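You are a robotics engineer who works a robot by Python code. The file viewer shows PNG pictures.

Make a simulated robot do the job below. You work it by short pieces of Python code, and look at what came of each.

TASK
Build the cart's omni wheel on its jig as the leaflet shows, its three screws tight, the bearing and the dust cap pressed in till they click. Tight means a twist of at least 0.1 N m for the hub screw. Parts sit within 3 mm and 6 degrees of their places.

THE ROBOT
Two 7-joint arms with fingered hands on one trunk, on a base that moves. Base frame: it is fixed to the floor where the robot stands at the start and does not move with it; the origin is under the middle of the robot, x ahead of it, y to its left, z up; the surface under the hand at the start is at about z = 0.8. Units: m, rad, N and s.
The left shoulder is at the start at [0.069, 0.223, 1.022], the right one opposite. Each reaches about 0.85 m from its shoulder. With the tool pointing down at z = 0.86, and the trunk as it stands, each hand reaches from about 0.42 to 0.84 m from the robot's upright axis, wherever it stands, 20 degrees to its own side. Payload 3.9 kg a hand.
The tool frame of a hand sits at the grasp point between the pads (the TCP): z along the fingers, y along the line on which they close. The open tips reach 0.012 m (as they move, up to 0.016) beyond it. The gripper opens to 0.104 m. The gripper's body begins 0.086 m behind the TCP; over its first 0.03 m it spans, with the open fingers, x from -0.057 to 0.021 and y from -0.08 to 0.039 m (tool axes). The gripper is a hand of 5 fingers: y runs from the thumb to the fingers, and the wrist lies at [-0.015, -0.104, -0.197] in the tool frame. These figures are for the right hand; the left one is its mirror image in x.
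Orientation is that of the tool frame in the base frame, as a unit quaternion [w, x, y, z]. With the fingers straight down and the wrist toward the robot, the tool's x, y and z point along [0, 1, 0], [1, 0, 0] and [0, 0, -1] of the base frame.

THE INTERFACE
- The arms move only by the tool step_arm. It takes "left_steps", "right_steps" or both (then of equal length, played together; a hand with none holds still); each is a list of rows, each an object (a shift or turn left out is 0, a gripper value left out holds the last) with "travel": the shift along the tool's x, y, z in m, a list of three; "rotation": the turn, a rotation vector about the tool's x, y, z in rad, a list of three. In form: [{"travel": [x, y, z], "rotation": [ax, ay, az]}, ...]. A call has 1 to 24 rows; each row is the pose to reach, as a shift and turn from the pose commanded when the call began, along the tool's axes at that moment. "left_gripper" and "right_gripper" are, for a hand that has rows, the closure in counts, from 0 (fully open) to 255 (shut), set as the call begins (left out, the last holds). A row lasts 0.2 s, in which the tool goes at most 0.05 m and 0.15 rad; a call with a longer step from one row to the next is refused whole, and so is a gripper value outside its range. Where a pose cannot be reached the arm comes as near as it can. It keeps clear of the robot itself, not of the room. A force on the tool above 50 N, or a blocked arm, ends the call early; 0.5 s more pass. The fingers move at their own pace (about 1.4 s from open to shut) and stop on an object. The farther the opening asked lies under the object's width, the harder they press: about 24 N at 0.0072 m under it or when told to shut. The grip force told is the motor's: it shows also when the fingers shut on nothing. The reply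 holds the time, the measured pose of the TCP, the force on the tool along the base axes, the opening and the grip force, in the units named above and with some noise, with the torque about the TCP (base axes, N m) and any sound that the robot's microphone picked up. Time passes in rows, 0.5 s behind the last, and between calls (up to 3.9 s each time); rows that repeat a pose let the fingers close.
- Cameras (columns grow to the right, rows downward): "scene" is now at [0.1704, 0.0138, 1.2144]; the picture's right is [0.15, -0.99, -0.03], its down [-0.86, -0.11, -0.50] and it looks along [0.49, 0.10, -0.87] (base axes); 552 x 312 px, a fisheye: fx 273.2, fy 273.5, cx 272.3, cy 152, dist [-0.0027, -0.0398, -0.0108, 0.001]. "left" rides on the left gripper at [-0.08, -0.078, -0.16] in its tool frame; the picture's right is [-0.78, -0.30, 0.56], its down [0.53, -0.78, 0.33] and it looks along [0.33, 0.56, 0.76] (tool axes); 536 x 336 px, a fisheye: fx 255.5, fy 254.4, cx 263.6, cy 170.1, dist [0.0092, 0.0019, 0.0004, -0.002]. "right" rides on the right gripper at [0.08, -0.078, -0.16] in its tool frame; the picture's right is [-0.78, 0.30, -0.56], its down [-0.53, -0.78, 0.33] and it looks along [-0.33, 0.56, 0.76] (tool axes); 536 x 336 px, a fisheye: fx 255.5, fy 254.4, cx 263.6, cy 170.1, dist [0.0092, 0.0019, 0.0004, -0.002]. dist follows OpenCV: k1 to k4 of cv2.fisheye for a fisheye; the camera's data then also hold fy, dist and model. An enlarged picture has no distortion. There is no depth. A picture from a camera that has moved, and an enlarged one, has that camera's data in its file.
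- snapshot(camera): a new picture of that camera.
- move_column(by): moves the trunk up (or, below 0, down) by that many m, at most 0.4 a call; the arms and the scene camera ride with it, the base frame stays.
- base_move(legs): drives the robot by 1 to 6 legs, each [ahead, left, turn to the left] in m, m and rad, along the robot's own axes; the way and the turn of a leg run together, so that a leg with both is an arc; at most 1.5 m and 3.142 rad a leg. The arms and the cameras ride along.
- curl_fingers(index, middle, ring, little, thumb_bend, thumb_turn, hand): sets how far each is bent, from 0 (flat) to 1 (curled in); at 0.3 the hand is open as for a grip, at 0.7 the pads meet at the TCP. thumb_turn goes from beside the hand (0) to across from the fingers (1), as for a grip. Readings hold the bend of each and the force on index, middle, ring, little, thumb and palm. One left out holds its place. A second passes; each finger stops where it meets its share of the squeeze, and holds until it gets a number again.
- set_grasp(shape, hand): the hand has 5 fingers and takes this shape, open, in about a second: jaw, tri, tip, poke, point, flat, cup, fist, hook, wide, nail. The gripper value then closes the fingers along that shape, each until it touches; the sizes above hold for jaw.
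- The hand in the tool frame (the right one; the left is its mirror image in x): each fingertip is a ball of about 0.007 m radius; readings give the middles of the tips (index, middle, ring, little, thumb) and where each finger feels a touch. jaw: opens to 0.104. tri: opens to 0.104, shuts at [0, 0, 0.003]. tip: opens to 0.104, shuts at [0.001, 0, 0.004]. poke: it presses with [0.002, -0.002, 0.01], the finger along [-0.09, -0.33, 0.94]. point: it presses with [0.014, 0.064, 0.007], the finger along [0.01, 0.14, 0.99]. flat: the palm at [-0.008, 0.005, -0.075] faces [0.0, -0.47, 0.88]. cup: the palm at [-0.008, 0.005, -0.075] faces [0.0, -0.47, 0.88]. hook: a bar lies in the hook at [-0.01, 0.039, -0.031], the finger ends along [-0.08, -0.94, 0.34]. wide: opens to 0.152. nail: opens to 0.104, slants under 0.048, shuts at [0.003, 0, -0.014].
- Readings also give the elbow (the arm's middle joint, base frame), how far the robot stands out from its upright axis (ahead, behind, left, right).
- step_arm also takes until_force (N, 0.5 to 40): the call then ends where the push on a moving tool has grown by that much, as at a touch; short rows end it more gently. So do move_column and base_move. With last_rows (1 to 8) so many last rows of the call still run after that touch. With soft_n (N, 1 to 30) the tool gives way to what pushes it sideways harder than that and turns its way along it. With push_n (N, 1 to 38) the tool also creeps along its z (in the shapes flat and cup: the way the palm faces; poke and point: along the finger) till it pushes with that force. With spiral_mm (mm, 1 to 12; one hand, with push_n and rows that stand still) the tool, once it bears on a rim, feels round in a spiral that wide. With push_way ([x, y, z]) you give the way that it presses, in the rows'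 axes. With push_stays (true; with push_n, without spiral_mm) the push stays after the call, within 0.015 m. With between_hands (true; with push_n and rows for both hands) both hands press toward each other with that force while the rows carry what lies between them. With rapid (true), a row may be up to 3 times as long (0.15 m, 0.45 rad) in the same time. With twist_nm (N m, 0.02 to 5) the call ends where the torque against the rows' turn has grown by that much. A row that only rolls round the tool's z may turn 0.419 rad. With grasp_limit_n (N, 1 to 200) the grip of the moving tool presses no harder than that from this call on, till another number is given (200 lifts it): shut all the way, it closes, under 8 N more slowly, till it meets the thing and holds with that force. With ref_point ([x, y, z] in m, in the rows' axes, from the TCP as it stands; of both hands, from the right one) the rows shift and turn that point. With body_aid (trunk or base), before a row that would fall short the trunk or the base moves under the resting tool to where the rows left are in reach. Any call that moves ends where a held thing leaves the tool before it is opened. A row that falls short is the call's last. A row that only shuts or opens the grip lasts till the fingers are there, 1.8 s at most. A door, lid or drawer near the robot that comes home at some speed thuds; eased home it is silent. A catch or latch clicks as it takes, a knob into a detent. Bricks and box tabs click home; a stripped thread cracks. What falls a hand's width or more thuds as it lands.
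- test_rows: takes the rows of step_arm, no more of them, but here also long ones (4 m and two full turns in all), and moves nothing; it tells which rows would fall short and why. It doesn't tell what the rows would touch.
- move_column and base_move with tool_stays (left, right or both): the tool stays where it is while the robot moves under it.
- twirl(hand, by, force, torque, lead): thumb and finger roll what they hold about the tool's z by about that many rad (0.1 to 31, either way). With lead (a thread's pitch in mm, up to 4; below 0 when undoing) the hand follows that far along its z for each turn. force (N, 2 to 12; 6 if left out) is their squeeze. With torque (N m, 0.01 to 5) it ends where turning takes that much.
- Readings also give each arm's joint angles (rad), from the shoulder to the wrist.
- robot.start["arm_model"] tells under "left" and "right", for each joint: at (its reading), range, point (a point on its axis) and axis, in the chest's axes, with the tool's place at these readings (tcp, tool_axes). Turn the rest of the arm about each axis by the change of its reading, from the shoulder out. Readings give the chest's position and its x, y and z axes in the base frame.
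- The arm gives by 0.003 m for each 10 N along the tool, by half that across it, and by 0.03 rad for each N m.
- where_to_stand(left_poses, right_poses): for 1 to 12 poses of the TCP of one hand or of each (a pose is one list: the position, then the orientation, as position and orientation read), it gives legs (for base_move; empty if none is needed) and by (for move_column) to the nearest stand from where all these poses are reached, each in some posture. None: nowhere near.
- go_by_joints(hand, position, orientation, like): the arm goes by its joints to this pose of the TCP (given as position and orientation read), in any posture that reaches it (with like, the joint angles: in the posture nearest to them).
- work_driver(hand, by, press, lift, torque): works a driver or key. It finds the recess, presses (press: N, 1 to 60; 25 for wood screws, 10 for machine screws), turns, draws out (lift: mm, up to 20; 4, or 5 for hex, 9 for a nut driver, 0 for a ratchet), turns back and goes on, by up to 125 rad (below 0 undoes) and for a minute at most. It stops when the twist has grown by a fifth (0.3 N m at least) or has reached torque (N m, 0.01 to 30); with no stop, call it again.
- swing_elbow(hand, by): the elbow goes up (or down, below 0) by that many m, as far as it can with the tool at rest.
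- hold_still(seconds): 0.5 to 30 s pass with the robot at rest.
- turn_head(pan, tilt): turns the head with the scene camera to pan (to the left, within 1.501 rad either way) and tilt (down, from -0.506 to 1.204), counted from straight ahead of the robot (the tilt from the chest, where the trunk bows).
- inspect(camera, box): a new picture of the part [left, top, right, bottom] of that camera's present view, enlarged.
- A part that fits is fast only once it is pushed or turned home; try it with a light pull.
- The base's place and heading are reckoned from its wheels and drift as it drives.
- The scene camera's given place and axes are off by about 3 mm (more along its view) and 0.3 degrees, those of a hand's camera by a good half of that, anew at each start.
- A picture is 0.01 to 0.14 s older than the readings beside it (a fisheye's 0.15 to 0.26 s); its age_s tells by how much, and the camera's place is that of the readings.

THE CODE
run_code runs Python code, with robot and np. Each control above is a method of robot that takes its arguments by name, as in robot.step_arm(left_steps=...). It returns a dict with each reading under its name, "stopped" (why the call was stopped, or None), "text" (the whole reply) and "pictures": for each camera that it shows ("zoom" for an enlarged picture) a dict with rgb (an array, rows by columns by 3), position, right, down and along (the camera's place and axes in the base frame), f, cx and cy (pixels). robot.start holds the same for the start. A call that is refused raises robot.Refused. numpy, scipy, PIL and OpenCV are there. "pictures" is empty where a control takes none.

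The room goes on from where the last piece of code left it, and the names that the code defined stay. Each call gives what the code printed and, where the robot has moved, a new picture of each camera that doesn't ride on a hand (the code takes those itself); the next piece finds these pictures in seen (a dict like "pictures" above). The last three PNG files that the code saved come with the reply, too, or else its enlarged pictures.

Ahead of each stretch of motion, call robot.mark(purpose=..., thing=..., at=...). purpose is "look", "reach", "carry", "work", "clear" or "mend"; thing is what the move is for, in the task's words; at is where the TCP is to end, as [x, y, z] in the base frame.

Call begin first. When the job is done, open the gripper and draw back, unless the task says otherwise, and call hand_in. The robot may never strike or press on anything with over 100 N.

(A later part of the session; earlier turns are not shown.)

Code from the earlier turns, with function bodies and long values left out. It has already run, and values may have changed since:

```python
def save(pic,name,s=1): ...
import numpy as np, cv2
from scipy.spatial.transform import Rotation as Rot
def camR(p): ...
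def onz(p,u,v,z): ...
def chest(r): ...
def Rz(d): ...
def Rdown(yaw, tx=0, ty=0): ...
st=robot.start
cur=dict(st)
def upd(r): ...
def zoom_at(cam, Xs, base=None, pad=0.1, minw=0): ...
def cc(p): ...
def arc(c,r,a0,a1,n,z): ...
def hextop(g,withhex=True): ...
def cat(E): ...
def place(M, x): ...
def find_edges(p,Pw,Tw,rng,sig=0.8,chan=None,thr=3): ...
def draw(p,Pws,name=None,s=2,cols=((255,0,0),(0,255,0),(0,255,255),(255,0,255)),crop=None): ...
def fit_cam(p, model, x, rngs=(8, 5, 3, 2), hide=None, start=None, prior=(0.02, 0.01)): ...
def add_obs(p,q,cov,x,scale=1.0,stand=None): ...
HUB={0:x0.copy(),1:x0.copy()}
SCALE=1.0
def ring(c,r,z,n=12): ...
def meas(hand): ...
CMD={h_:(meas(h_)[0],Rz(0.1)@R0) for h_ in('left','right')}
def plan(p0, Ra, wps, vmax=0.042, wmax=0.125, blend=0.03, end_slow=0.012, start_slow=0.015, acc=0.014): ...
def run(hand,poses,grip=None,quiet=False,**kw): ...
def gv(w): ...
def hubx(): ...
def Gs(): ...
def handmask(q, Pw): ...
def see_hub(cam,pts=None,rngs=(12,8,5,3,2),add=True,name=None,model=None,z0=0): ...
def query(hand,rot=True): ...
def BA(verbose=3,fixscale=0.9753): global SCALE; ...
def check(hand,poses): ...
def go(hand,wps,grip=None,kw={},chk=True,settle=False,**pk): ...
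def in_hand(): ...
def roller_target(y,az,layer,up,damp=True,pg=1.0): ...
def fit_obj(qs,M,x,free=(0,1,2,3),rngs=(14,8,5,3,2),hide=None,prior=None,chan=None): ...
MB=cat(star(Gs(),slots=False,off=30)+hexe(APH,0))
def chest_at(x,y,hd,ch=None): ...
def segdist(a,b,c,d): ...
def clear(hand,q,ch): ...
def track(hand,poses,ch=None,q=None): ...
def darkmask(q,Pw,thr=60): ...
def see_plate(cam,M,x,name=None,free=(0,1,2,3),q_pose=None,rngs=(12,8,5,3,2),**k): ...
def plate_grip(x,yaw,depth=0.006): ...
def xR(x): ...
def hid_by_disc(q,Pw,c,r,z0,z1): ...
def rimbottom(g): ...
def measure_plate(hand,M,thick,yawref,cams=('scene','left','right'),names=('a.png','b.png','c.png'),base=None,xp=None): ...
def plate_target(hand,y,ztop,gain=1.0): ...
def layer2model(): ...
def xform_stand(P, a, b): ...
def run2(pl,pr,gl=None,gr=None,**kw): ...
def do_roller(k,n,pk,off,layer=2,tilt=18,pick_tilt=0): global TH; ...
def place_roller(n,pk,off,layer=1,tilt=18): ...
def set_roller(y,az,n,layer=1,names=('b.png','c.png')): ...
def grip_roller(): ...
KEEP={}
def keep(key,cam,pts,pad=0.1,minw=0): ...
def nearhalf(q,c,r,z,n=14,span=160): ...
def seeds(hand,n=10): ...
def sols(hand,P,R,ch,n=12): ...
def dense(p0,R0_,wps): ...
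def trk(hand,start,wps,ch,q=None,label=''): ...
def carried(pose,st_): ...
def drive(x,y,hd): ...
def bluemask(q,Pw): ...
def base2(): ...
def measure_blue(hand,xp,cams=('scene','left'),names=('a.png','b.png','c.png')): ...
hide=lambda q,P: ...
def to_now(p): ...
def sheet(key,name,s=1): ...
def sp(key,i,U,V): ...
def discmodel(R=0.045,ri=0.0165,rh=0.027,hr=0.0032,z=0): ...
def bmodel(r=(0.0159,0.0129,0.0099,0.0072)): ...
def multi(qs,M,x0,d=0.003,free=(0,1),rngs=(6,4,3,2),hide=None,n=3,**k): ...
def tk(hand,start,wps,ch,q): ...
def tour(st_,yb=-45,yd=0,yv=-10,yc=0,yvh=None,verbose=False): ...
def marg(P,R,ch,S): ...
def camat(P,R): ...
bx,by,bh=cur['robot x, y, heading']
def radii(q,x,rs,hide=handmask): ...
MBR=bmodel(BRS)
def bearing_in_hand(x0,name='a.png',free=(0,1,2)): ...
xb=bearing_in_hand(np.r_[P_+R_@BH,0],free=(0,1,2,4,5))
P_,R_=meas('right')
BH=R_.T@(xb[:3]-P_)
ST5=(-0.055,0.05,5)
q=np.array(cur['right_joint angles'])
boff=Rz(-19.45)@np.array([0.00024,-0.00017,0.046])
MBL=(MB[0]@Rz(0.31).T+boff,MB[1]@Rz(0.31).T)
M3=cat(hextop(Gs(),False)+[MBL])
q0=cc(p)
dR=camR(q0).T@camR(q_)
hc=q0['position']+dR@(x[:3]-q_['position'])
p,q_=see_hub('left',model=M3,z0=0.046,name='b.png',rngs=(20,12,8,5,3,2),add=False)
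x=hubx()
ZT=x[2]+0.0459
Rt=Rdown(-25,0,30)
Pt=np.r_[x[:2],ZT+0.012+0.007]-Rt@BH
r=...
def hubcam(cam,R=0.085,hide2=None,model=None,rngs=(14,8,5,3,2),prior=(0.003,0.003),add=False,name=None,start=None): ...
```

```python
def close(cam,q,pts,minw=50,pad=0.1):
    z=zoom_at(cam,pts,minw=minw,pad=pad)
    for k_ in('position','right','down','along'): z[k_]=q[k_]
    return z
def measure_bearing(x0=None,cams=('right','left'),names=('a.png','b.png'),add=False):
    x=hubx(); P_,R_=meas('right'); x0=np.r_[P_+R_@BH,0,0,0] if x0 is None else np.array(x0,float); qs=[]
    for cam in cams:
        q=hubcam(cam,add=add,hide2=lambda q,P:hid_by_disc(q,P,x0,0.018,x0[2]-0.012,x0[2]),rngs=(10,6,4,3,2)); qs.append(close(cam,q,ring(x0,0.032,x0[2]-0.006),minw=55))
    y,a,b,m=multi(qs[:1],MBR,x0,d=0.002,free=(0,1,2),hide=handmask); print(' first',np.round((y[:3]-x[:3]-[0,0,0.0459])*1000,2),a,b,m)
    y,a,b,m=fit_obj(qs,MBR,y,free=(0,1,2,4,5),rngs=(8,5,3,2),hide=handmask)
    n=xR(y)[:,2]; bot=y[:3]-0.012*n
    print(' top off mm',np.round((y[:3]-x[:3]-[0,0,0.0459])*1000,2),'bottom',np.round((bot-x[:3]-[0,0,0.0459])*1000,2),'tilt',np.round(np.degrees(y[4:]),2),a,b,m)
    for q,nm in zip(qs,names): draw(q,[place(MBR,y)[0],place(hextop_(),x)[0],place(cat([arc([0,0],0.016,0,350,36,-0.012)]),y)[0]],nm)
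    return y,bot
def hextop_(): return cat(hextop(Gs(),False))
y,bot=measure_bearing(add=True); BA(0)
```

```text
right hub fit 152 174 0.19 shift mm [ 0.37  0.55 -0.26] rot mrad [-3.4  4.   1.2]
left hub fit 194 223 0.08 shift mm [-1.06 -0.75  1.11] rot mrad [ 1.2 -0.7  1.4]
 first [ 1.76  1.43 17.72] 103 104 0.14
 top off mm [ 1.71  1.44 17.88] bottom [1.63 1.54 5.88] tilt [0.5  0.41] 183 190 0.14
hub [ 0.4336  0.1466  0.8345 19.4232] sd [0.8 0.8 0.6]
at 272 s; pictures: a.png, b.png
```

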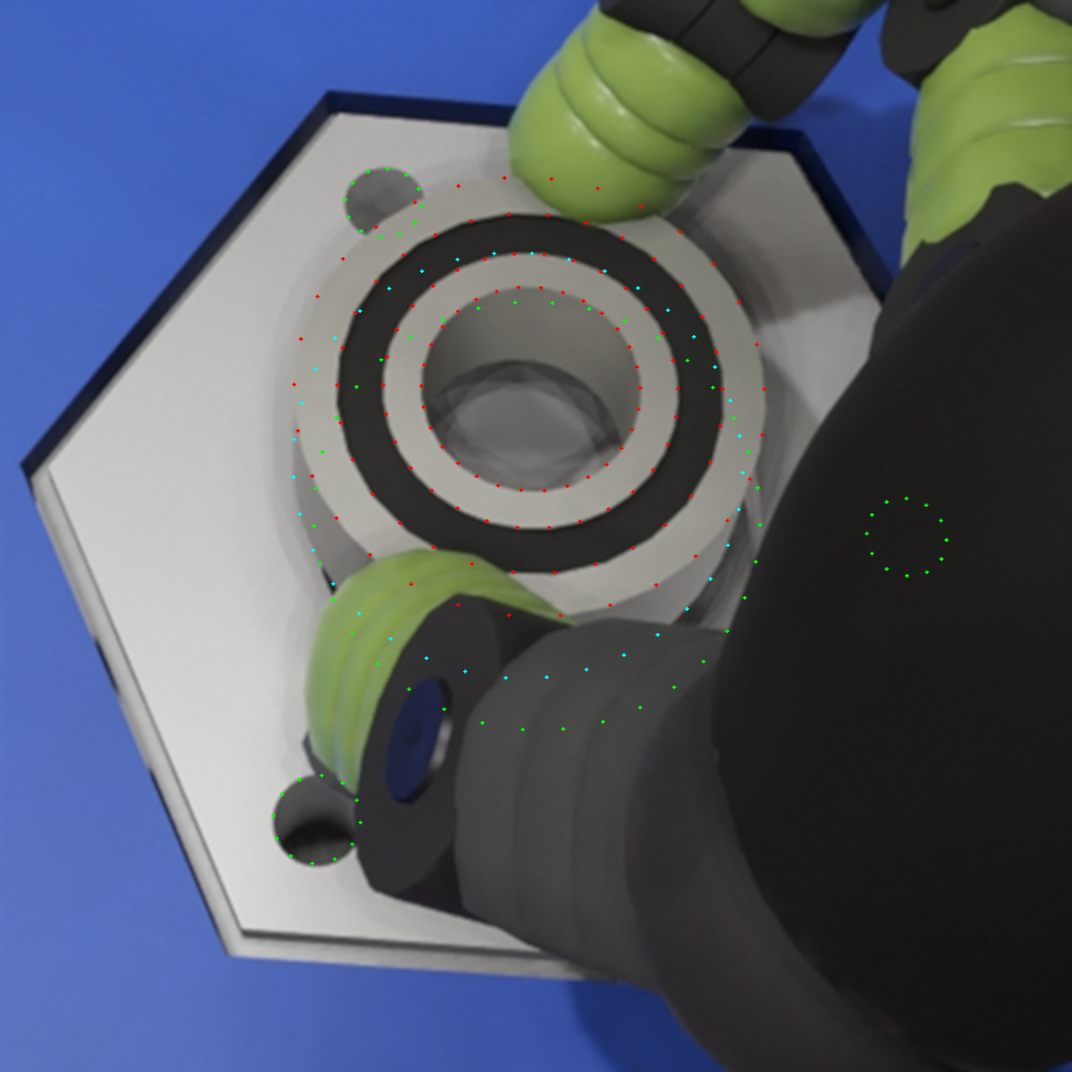

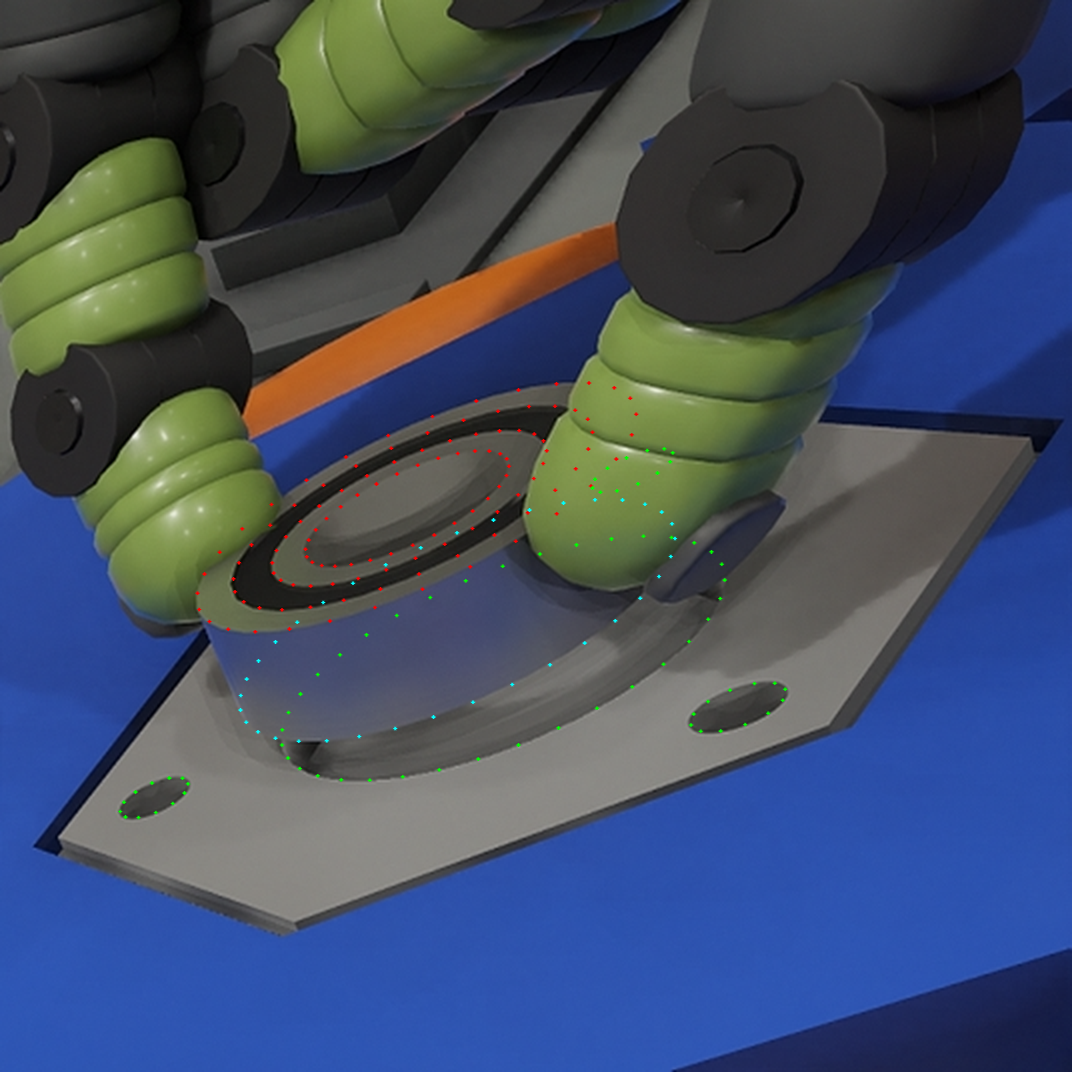

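```python
off=np.array([1.63,1.54,5.88])/1000
p0,Ra=CMD['right']; P1=p0+[-0.0013,-0.0008,-0.0043]
r=go('right',[(P1,Ra)],settle=True,chk=False,start_slow=0.003,end_slow=0.003)
x=hubx(); y,bot=measure_bearing(np.r_[x[:2],x[2]+0.0459+0.0137,0,0,0])
```

```text
right t 272.9 pos [0.4346 0.1448 0.8958] err [ 0.2 -0.2 -0.4] [2. 4. 4.] F [0.0, 0.4, -0.2] w 0.0255 ff [9.3, 0.0, 0.0, 0.0, 9.3, 0.0] 
right hub fit 160 176 0.19 shift mm [-1.34  0.49 -0.06] rot mrad [-3.5  3.6 -0.1]
left hub fit 183 219 0.09 shift mm [-0.8  -0.39  1.09] rot mrad [ 1.4 -0.7  0.1]
 first [ 1.38  0.01 14.3 ] 103 103 0.18
 top off mm [ 1.51 -0.02 14.03] bottom [1.48 0.07 2.03] tilt [0.43 0.16] 176 189 0.2
at 273 s; pictures: scene, a.png, b.png
```

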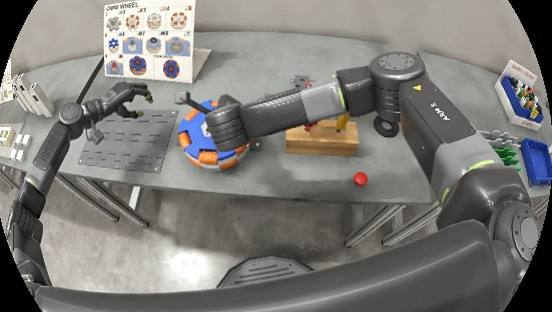

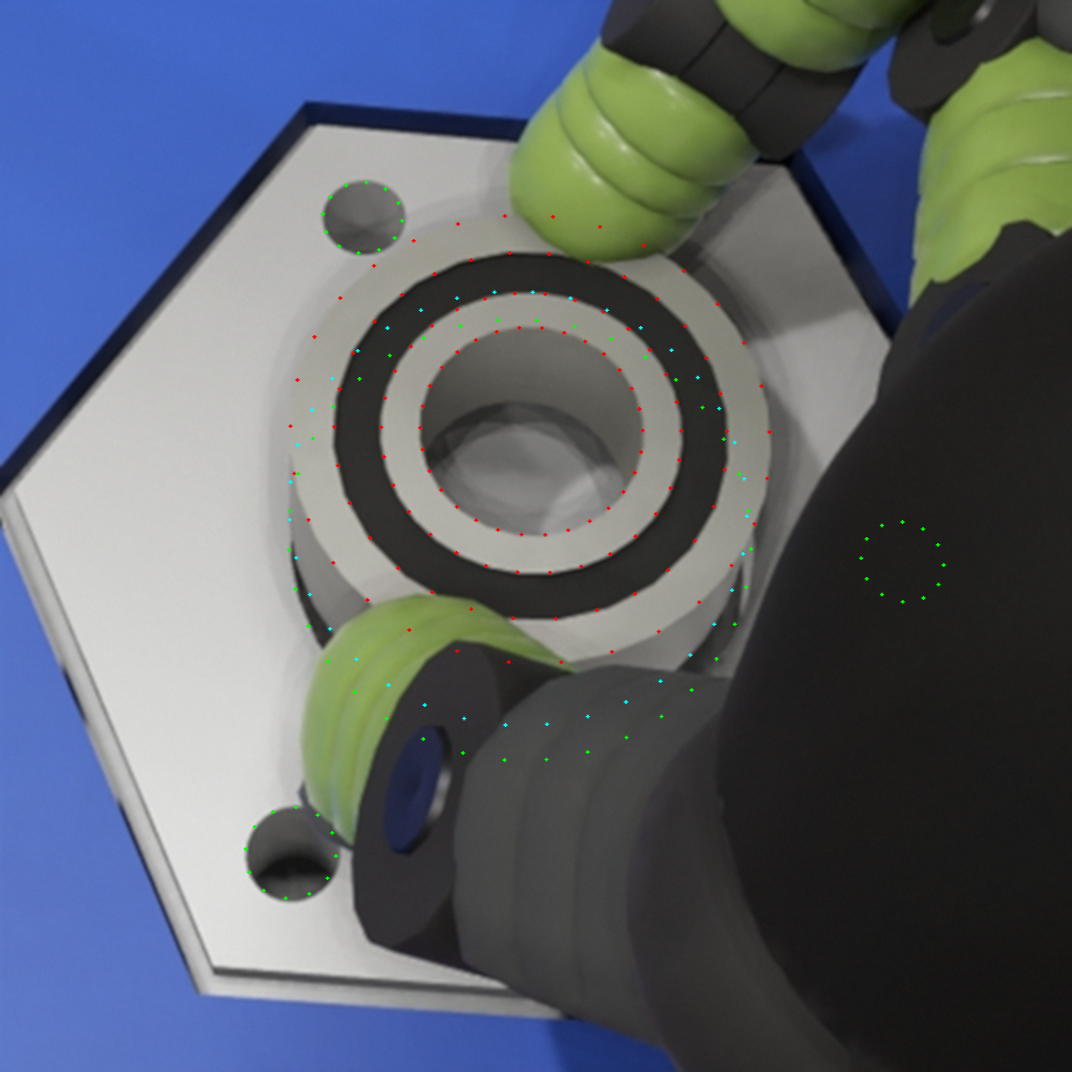

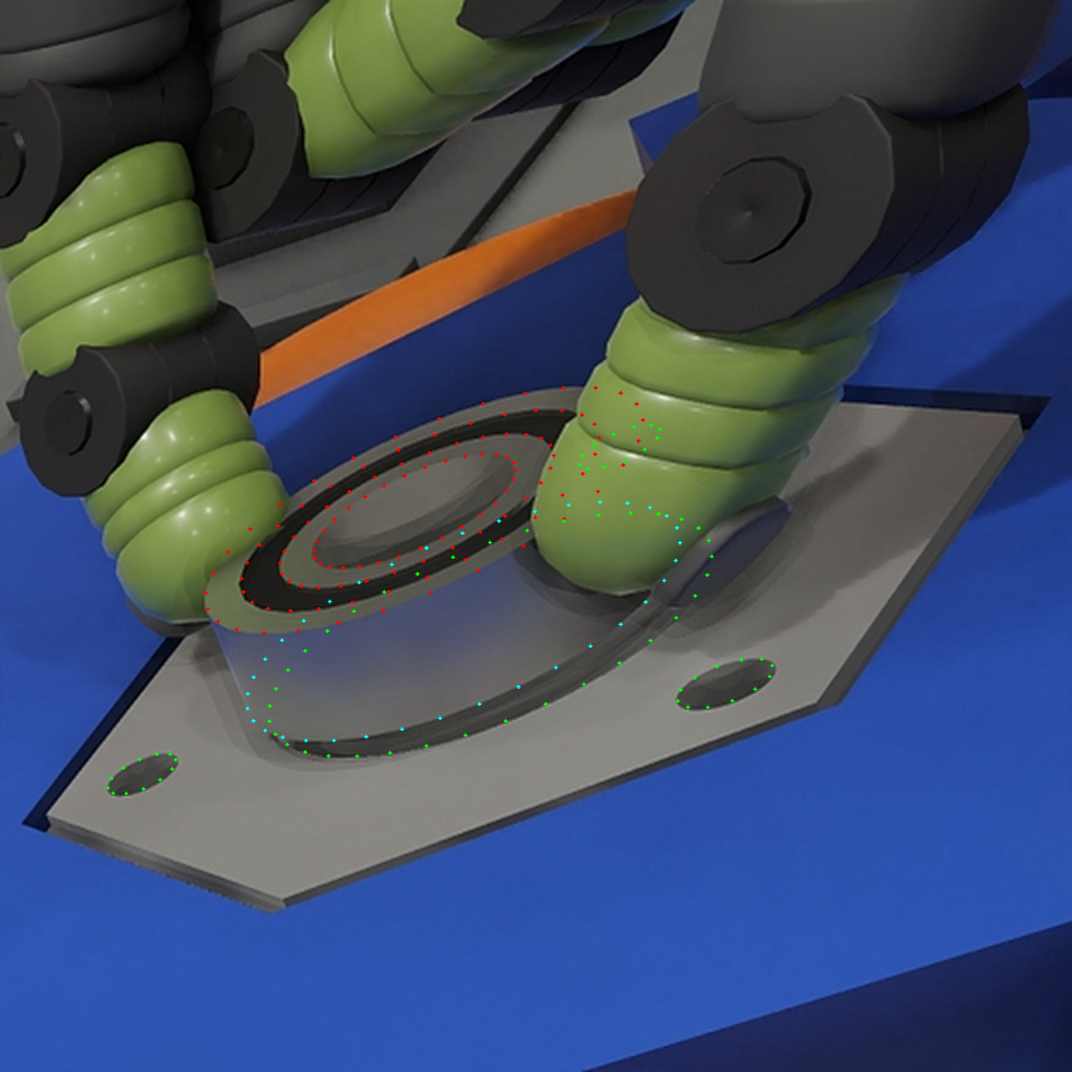

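```python
p0,Ra=CMD['right']; P1=p0+[-0.0012,0.0,-0.0013]
r=run('right',[(p0+t*(P1-p0),Ra) for t in(0.5,0.9,1,1)])
y,bot=measure_bearing(np.r_[x[:2],x[2]+0.0459+0.0127,0,0,0])
```

```text
right t 273.8 pos [0.4333 0.1459 0.895 ] err [0.1 0.9 0.1] [2. 4. 1.] F [0.4, -0.7, 0.0] w 0.0255 ff [9.3, 0.0, 0.0, 0.0, 9.3, 0.1] 
right hub fit 159 178 0.19 shift mm [-0.14  0.09 -0.16] rot mrad [-2.7  3.6  0.7]
left hub fit 182 217 0.1 shift mm [-0.79 -0.38  1.12] rot mrad [ 1.4 -0.9  0.5]
 first [ 0.09 -0.53 12.21] 102 102 0.18
 top off mm [-0.07 -0.49 12.61] bottom [-0.12 -0.33  0.61] tilt [0.76 0.22] 131 157 0.2
at 274 s; pictures: scene, a.png, b.png
```

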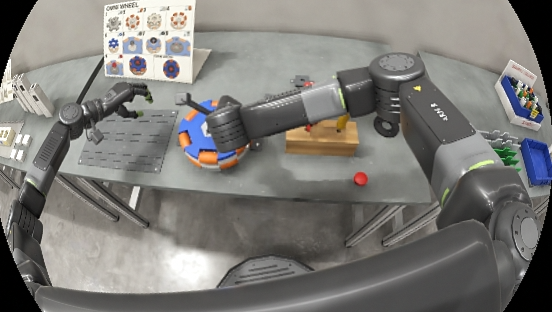

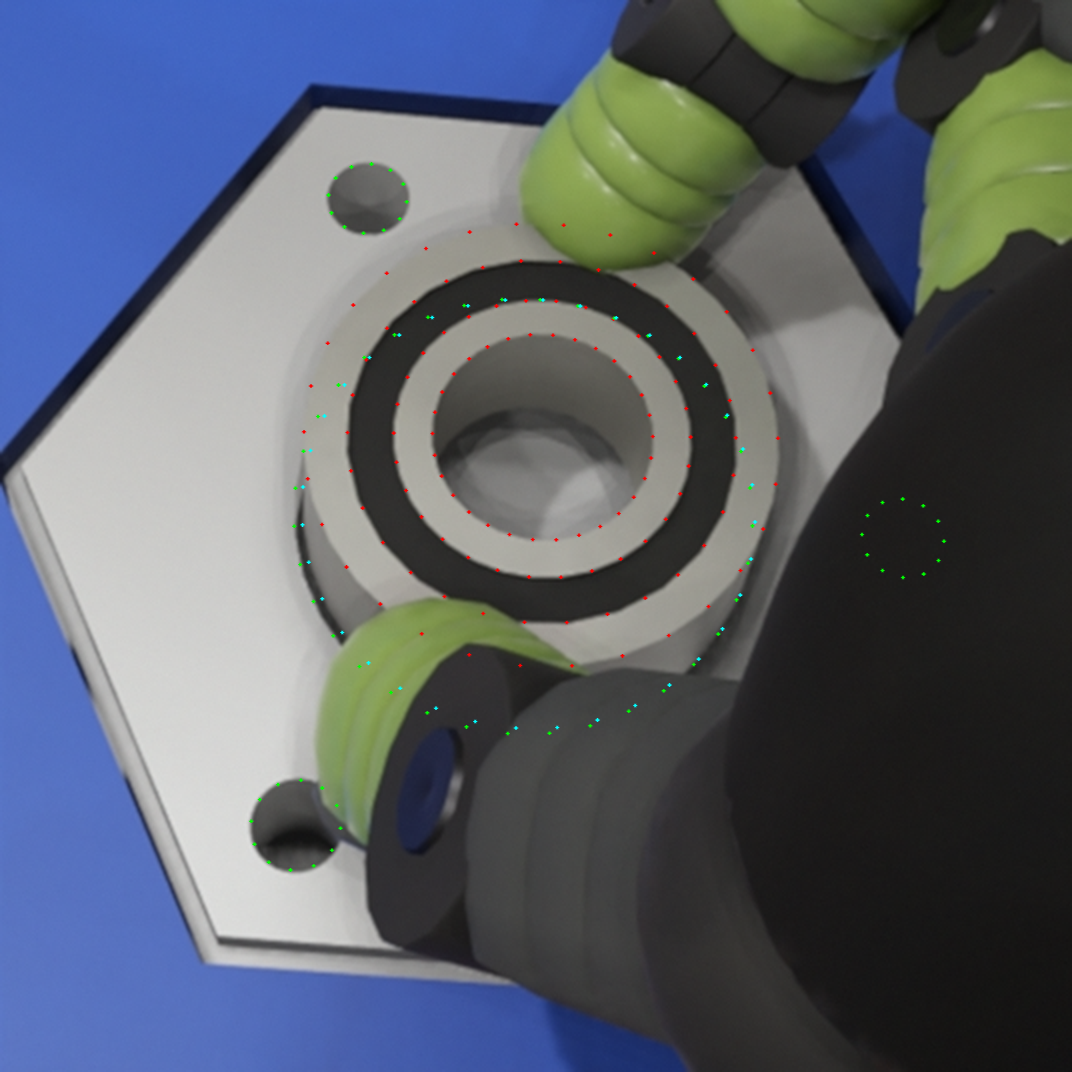

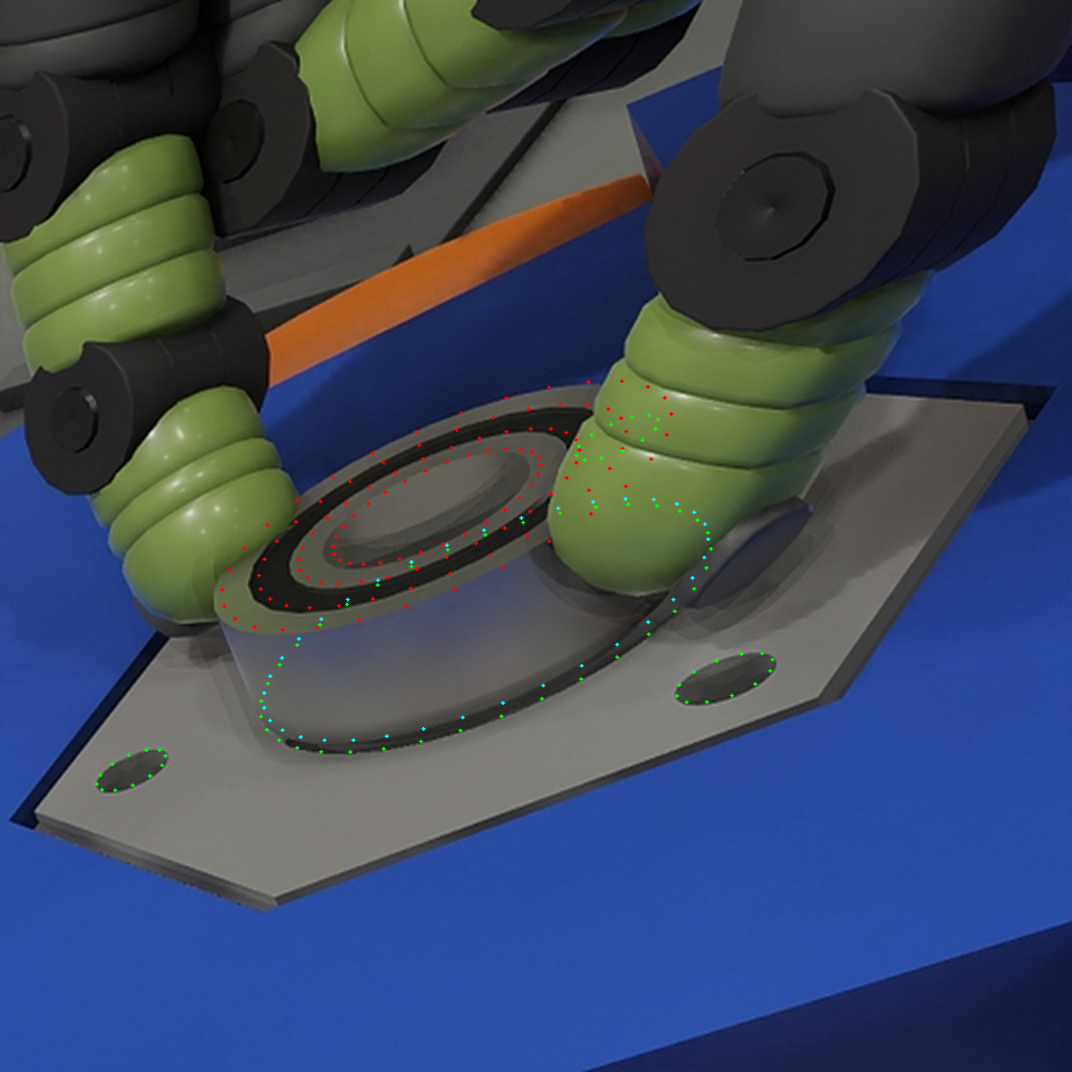

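```python
p0,Ra=CMD['right']
r=run('right',[(p0+[0.0001,0.0004,-h_],Ra) for h_ in(0.0008,0.0016,0.0025,0.0035,0.0045,0.0055)],until_force=6)
if r['stopped']: CMD['right']=query('right')
print([l for l in r['text'].split('\n') if 'touch' in l],CMD['right'][0]-p0)
y,bot=measure_bearing(np.r_[x[:2],x[2]+0.0459+0.0105,0,0,0])
```

```text
right t 275.8 pos [0.4329 0.1463 0.892 ] err [0. 0. 0.] [2. 4. 4.] F [0.5, -0.3, 0.0] w 0.0258 ff [10.2, 0.1, 0.1, 0.1, 10.3, 0.0] STOP:stopped in row 6 (right hand): the force on the tool changed by as much as was asked; the commanded pose now lies on the row's line, as far along as t
['right_touch: [[-0.0006, 0.0156, 0.0035], -, -, -, [-0.0007, -0.0155, 0.0042]]'] [ 0.0004  0.0006 -0.0024]
right hub fit 156 180 0.19 shift mm [-1.42  1.6   0.23] rot mrad [-3.1  2.5  0.4]
left hub fit 185 219 0.09 shift mm [-0.94 -0.64  1.37] rot mrad [ 1.5 -1.3 -0.1]
 first [-0.36 -0.37  9.82] 93 101 0.28
 top off mm [-0.31 -0.38  9.76] bottom [-0.35 -0.16 -2.24] tilt [1.07 0.16] 164 184 0.16
at 276 s; pictures: scene, a.png, b.png
```

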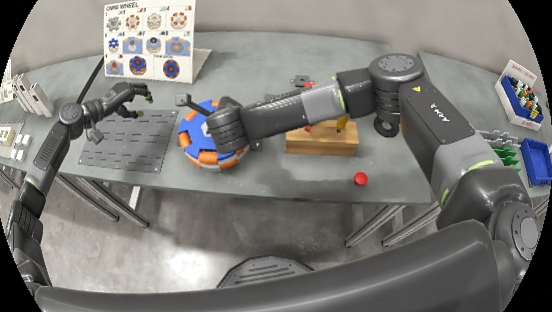

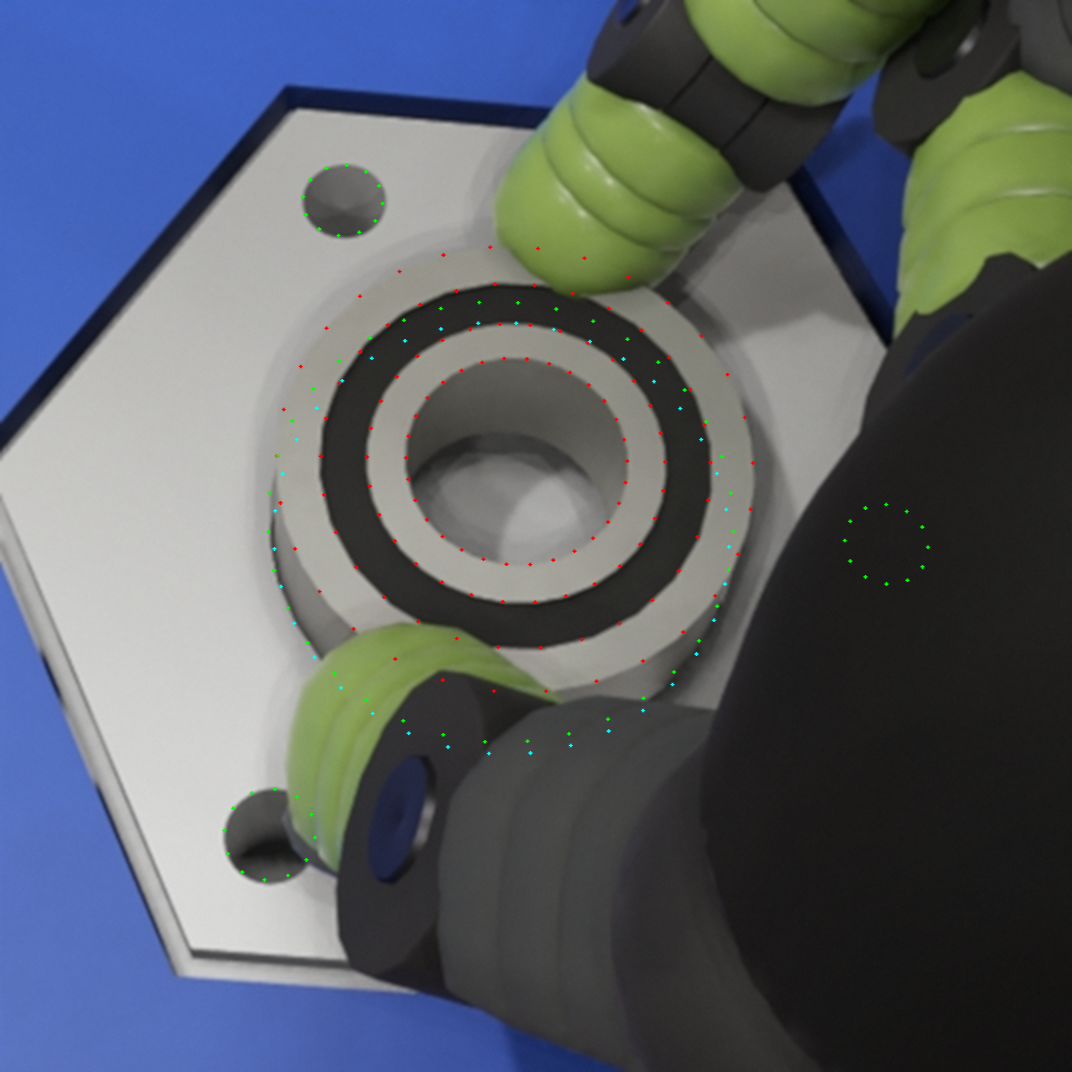

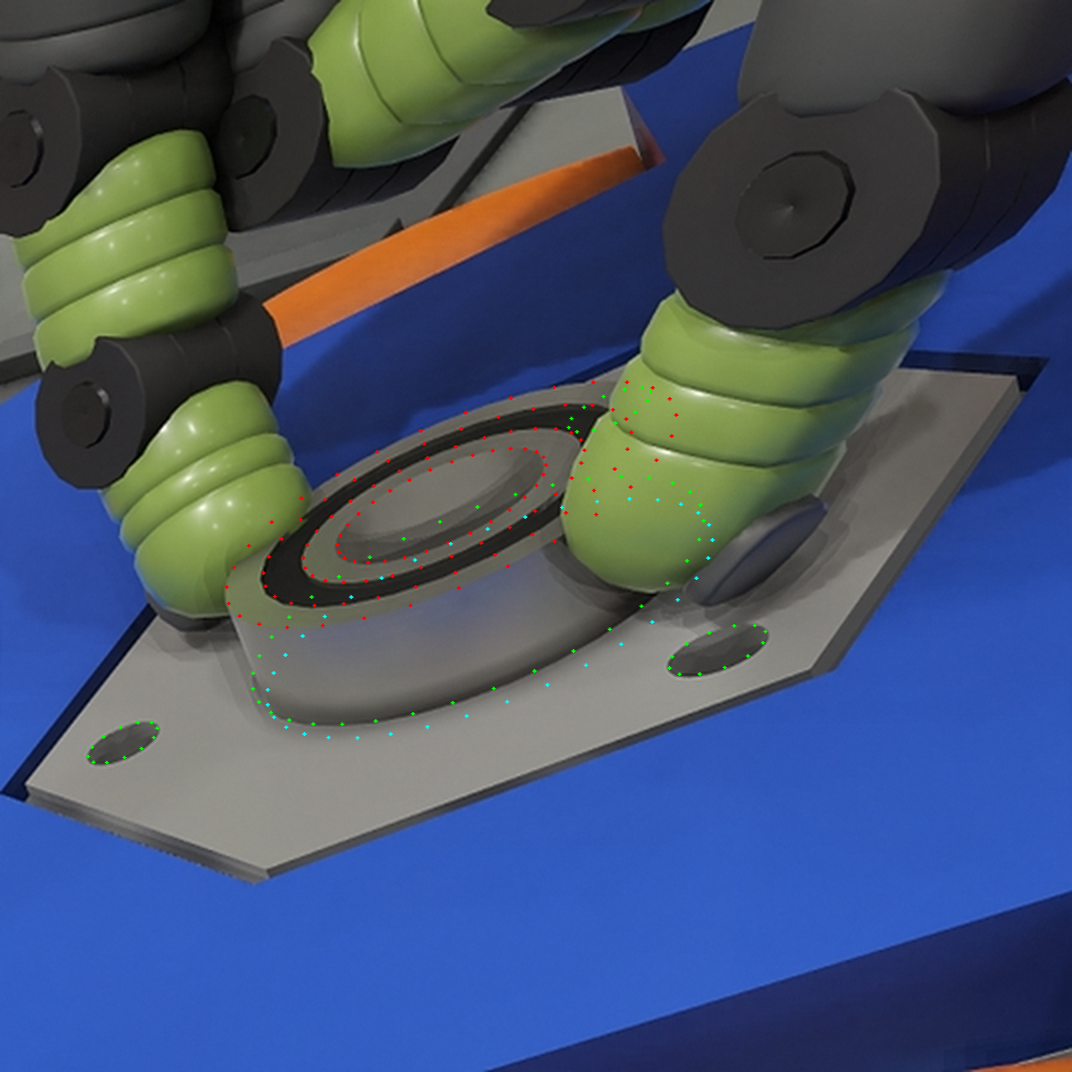

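```python
p0,Ra=CMD['right']; Rv=Rdown(-25); x=hubx(); ZT=x[2]+0.0459
Pp=np.r_[x[:2],ZT+0.0098+0.012+0.008]-Rv@[-0.001,0.001,0]
robot.mark(purpose='clear',thing='bearing',at=Pp.tolist())
ps=[(p0,Ra),(p0+[0,0,0.0005],Ra)]+plan(p0,Ra,[(p0+[0,0,0.010],Ra,0.004),(Pp,Rv)],start_slow=0.004,acc=0.012)
check('right',ps); r=run('right',ps,grip=gv(0.046),grasp_limit_n=200)
robot.mark(purpose='work',thing='bearing',at=(Pp-[0,0,0.013]).tolist())
r=upd(robot.set_grasp(shape='tri',hand='right'))
y,bot=measure_bearing(np.r_[x[:2],ZT+0.0098,0,0,0])
```

```text
right t 279.5 pos [0.4318 0.1481 0.9117] err [-1.4  0.1  1.5] [-3.  5.  3.] F [-0.3, 0.7, -0.6] w 0.0462 ff [0.1, 0.1, 0.1, 0.0, 0.0, 0.0] 
right hub fit 147 176 0.18 shift mm [ 0.12 -0.35  0.29] rot mrad [-2.7 -2.5  0.8]
left hub fit 176 207 0.07 shift mm [-0.78 -0.47  1.07] rot mrad [ 1.1 -0.8  0.1]
 first [0.11 0.05 7.13] 92 94 0.17
 top off mm [0.11 0.04 7.11] bottom [ 0.1   0.03 -4.89] tilt [-0.04  0.04] 198 203 0.13
at 280 s; pictures: scene, a.png, b.png
```

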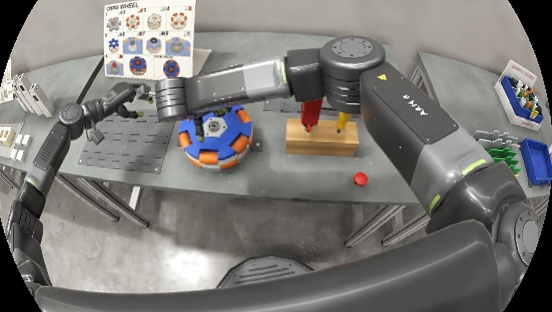

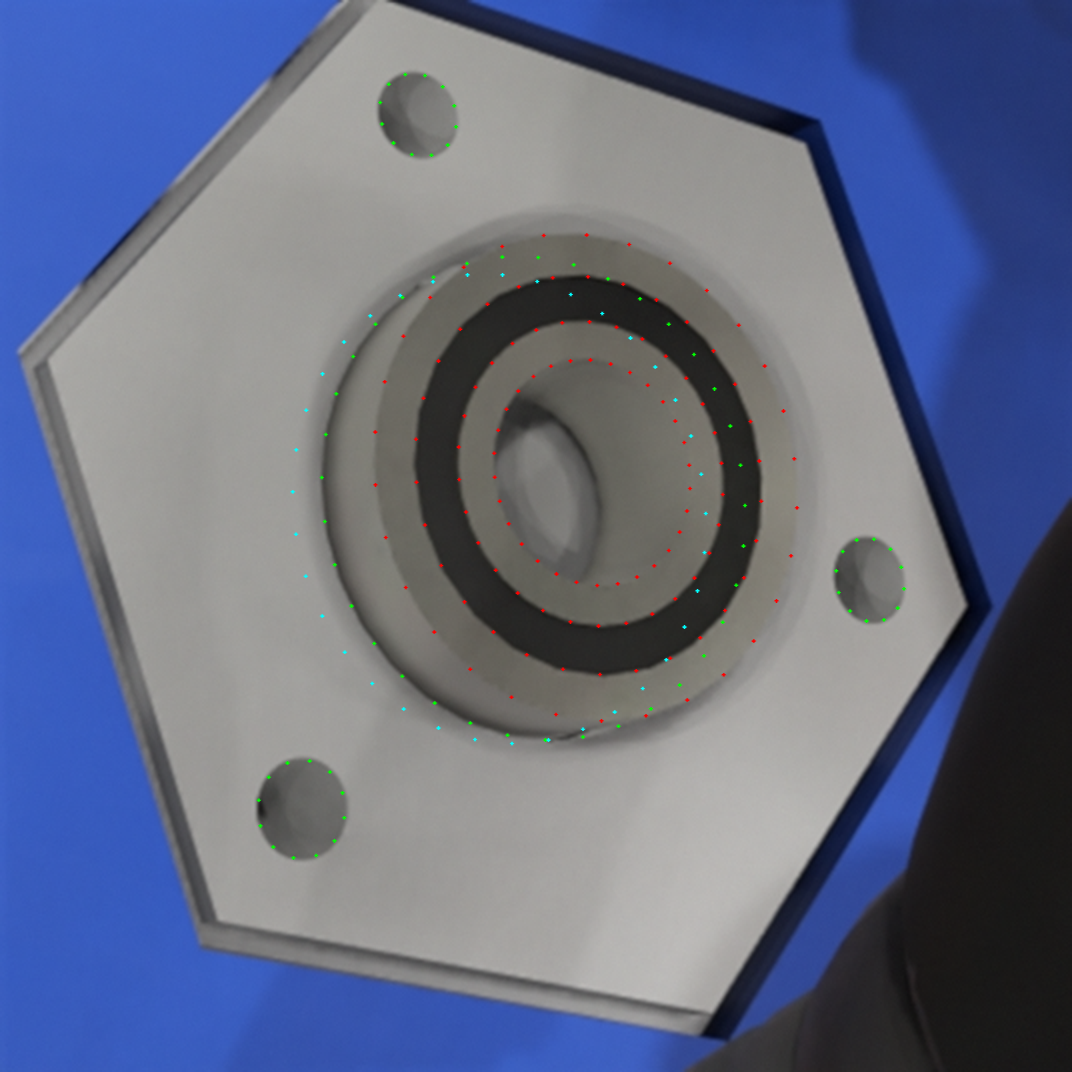

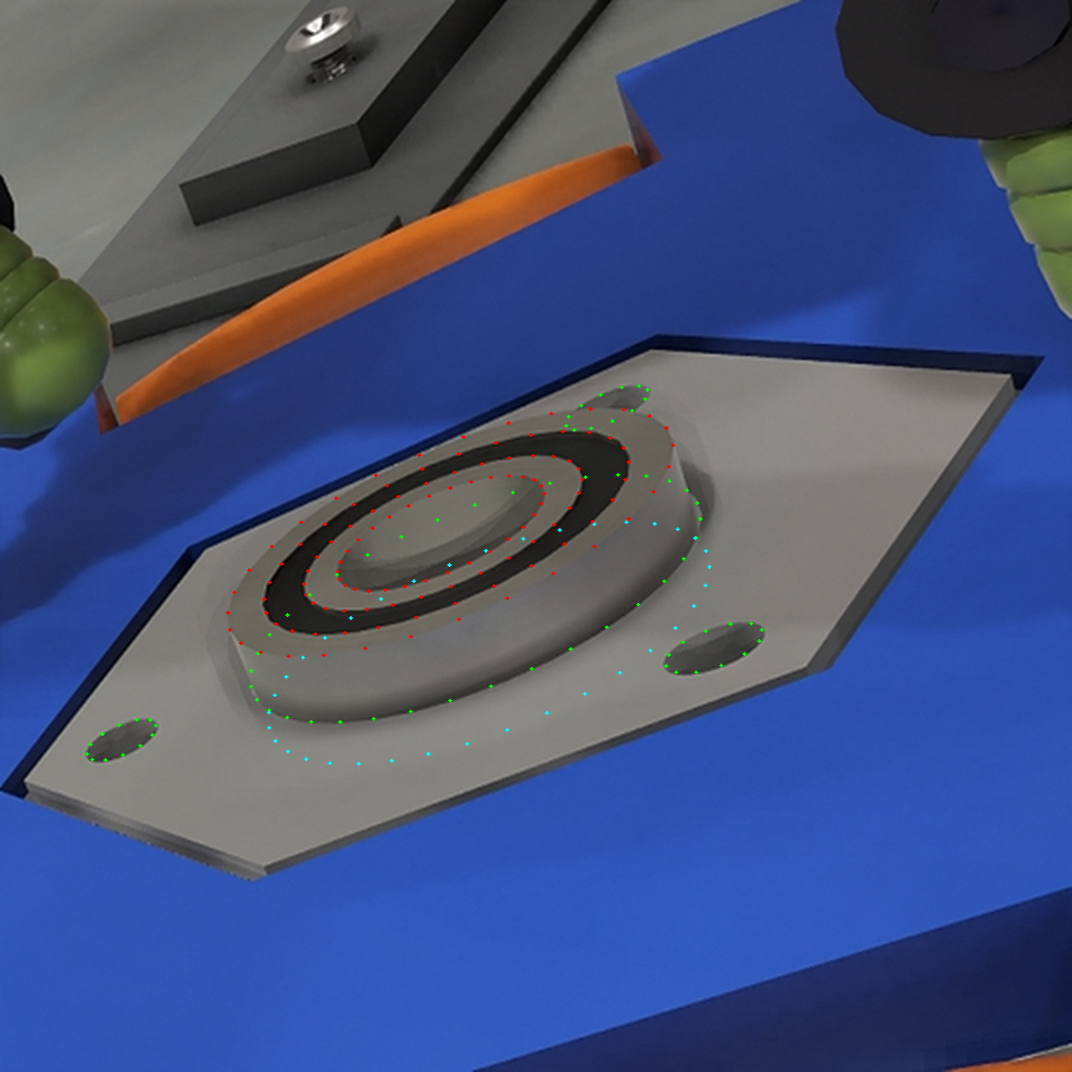

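```python
p0,Ra=CMD['right']; sh=np.array([0.0006,0,0])
hs=[0.0008,0.0016,0.0024,0.0032,0.004,0.005,0.006,0.008,0.010,0.012,0.014,0.016,0.018,0.020,0.022,0.024,0.026,0.028]
r=run('right',[(p0+sh-[0,0,h_],Ra) for h_ in hs],grip=255,until_force=30)
if r['stopped']: CMD['right']=query('right')
print([l for l in r['text'].split('\n') if 'touch' in l or 'sound' in l or 'click' in l],cur['right_fingertips'])
q=hubcam('left'); z=close('left',q,ring(x,0.032,ZT+0.003),minw=55)
yb,a,b,m=multi([z],MBR,np.r_[x[:2],ZT+0.006,0],d=0,n=1,free=(2,),rngs=(12,8,5,3,2),hide=handmask); print((yb[2]-ZT)*1000,a,b,m); draw(z,[place(MBR,yb)[0]],'a.png')
```

```text
right t 287.7 pos [0.4354 0.147  0.8969] err [ 1.6 -1.  14.7] [  7. -15.  -0.] F [1.0, -2.2, 26.7] w 0.0001 ff [41.3, 0.0, 0.0, 0.1, 0.1, 0.0] 
    ['heard: snap']
['right_touch: [[0.0061, 0.0022, 0.0089], -, -, -, -]'] [[0.009, 0.0002, 0.0028], [-0.0089, 0.0006, 0.0026], [-0.0251, -0.0048, -0.0655], [-0.037, -0.0061, -0.0698], [0.0003, -0.0014, 0.001]]
left hub fit 216 252 0.08 shift mm [-0.72  0.34  0.85] rot mrad [-0.7  1.1 -0.5]
5.918885770775706 63 68 0.12
at 288 s; pictures: scene, a.png
```

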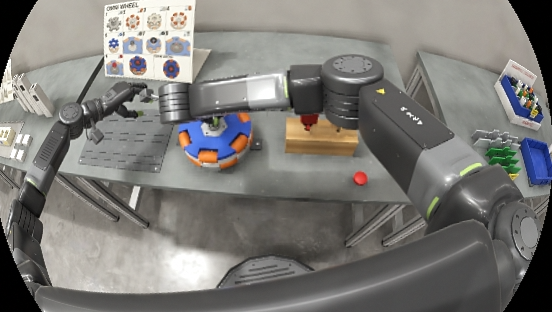

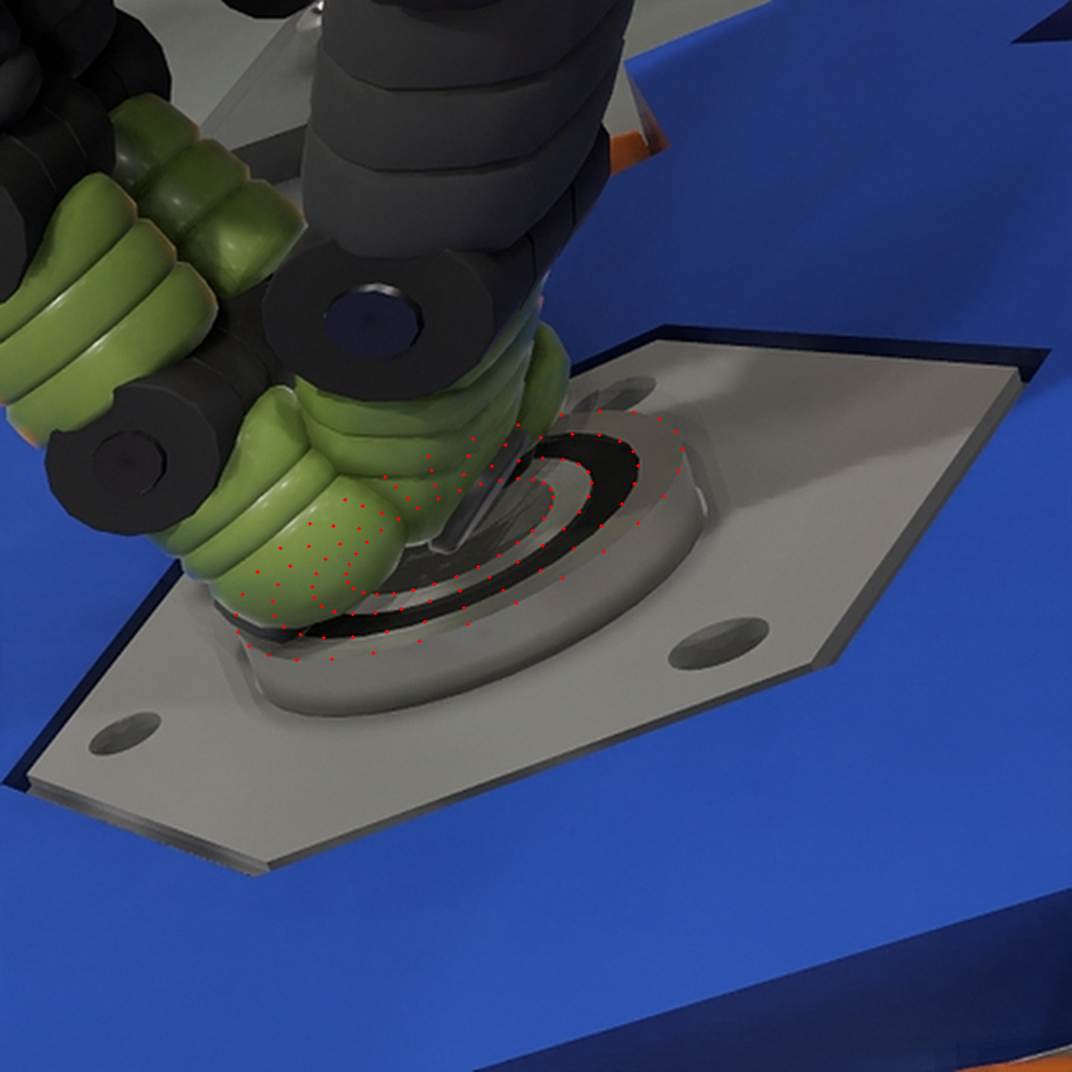

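```python
qs=[to_now(p) for p in KEEP['disc']]
c5=xform_stand([0.4386,-0.367,0.806],4,5)
def gam(im): return 255*(im.mean(2)/255)**0.5
def dmask(q,P):
    return handmask(q,P)
def fit_disc_geom(q,x0,zt):
    x0=np.array(x0,float); x0[2]=zt
    xd,a,b,m=multi([q],discmodel(),x0,d=0.003,free=(0,1,3),rngs=(8,5,3,2),hide=dmask,chan=gam)
    # outer radius from the far half only
    azc=np.degrees(np.arctan2(*(q['position'][:2]-xd[:2])[::-1])); out=[]
    for r_,a0,a1,z_ in[(0.045,azc+110,azc+250,zt),(0.0165,azc-70,azc+70,zt),(0.045,azc-60,azc+60,0.8008),(0.0165,azc+120,azc+240,0.8008)]:
        Pw,Tw=arc(xd,r_,a0,a1,20,z_); e,n,ok=find_edges(q,Pw,Tw,5,chan=gam,thr=5); ok&=~dmask(q,Pw)
        out.append(np.median([np.linalg.norm(onz(q,u,v,z_)[:2]-xd[:2]) for u,v in e[ok]])*1000 if ok.sum()>3 else np.nan)
    print(q['cam'],zt,xd,a,b,m,np.round(out,2)); return xd
for zt in(0.8058,0.8068):
    for q in(qs[0],qs[2]): xd=fit_disc_geom(q,np.r_[c5,62.7],zt)
q=qs[2]; draw(q,[place(discmodel(),xd)[0],ring(xd,0.045,0.8008,60)],'a.png',crop=None)
xd1=fit_disc_geom(qs[1],xd,0.8068); draw(qs[1],[place(discmodel(),xd1)[0],ring(xd1,0.045,0.8008,60),ring(xd1,0.0165,0.8008,30)],'b.png')
```

```text
scene 0.8058 [ 0.4426 -0.3703  0.8058 62.6291] 59 109 0.54 [43.9  16.74 44.67 15.95]
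scene 0.8058 [ 0.4417 -0.3695  0.8058 62.7088] 61 92 0.45 [44.06 16.67 44.55 16.14]
scene 0.8068 [ 0.4419 -0.3696  0.8068 62.645 ] 60 105 0.45 [43.85 16.7  43.87 16.75]
scene 0.8068 [ 0.4414 -0.3688  0.8068 62.7251] 63 83 0.34 [44.01 16.62 43.85 16.8 ]
right 0.8068 [ 0.4419 -0.3665  0.8068 65.1853] 27 49 0.52 [  nan   nan 44.81 16.26]
at 288 s; pictures: a.png, b.png
```

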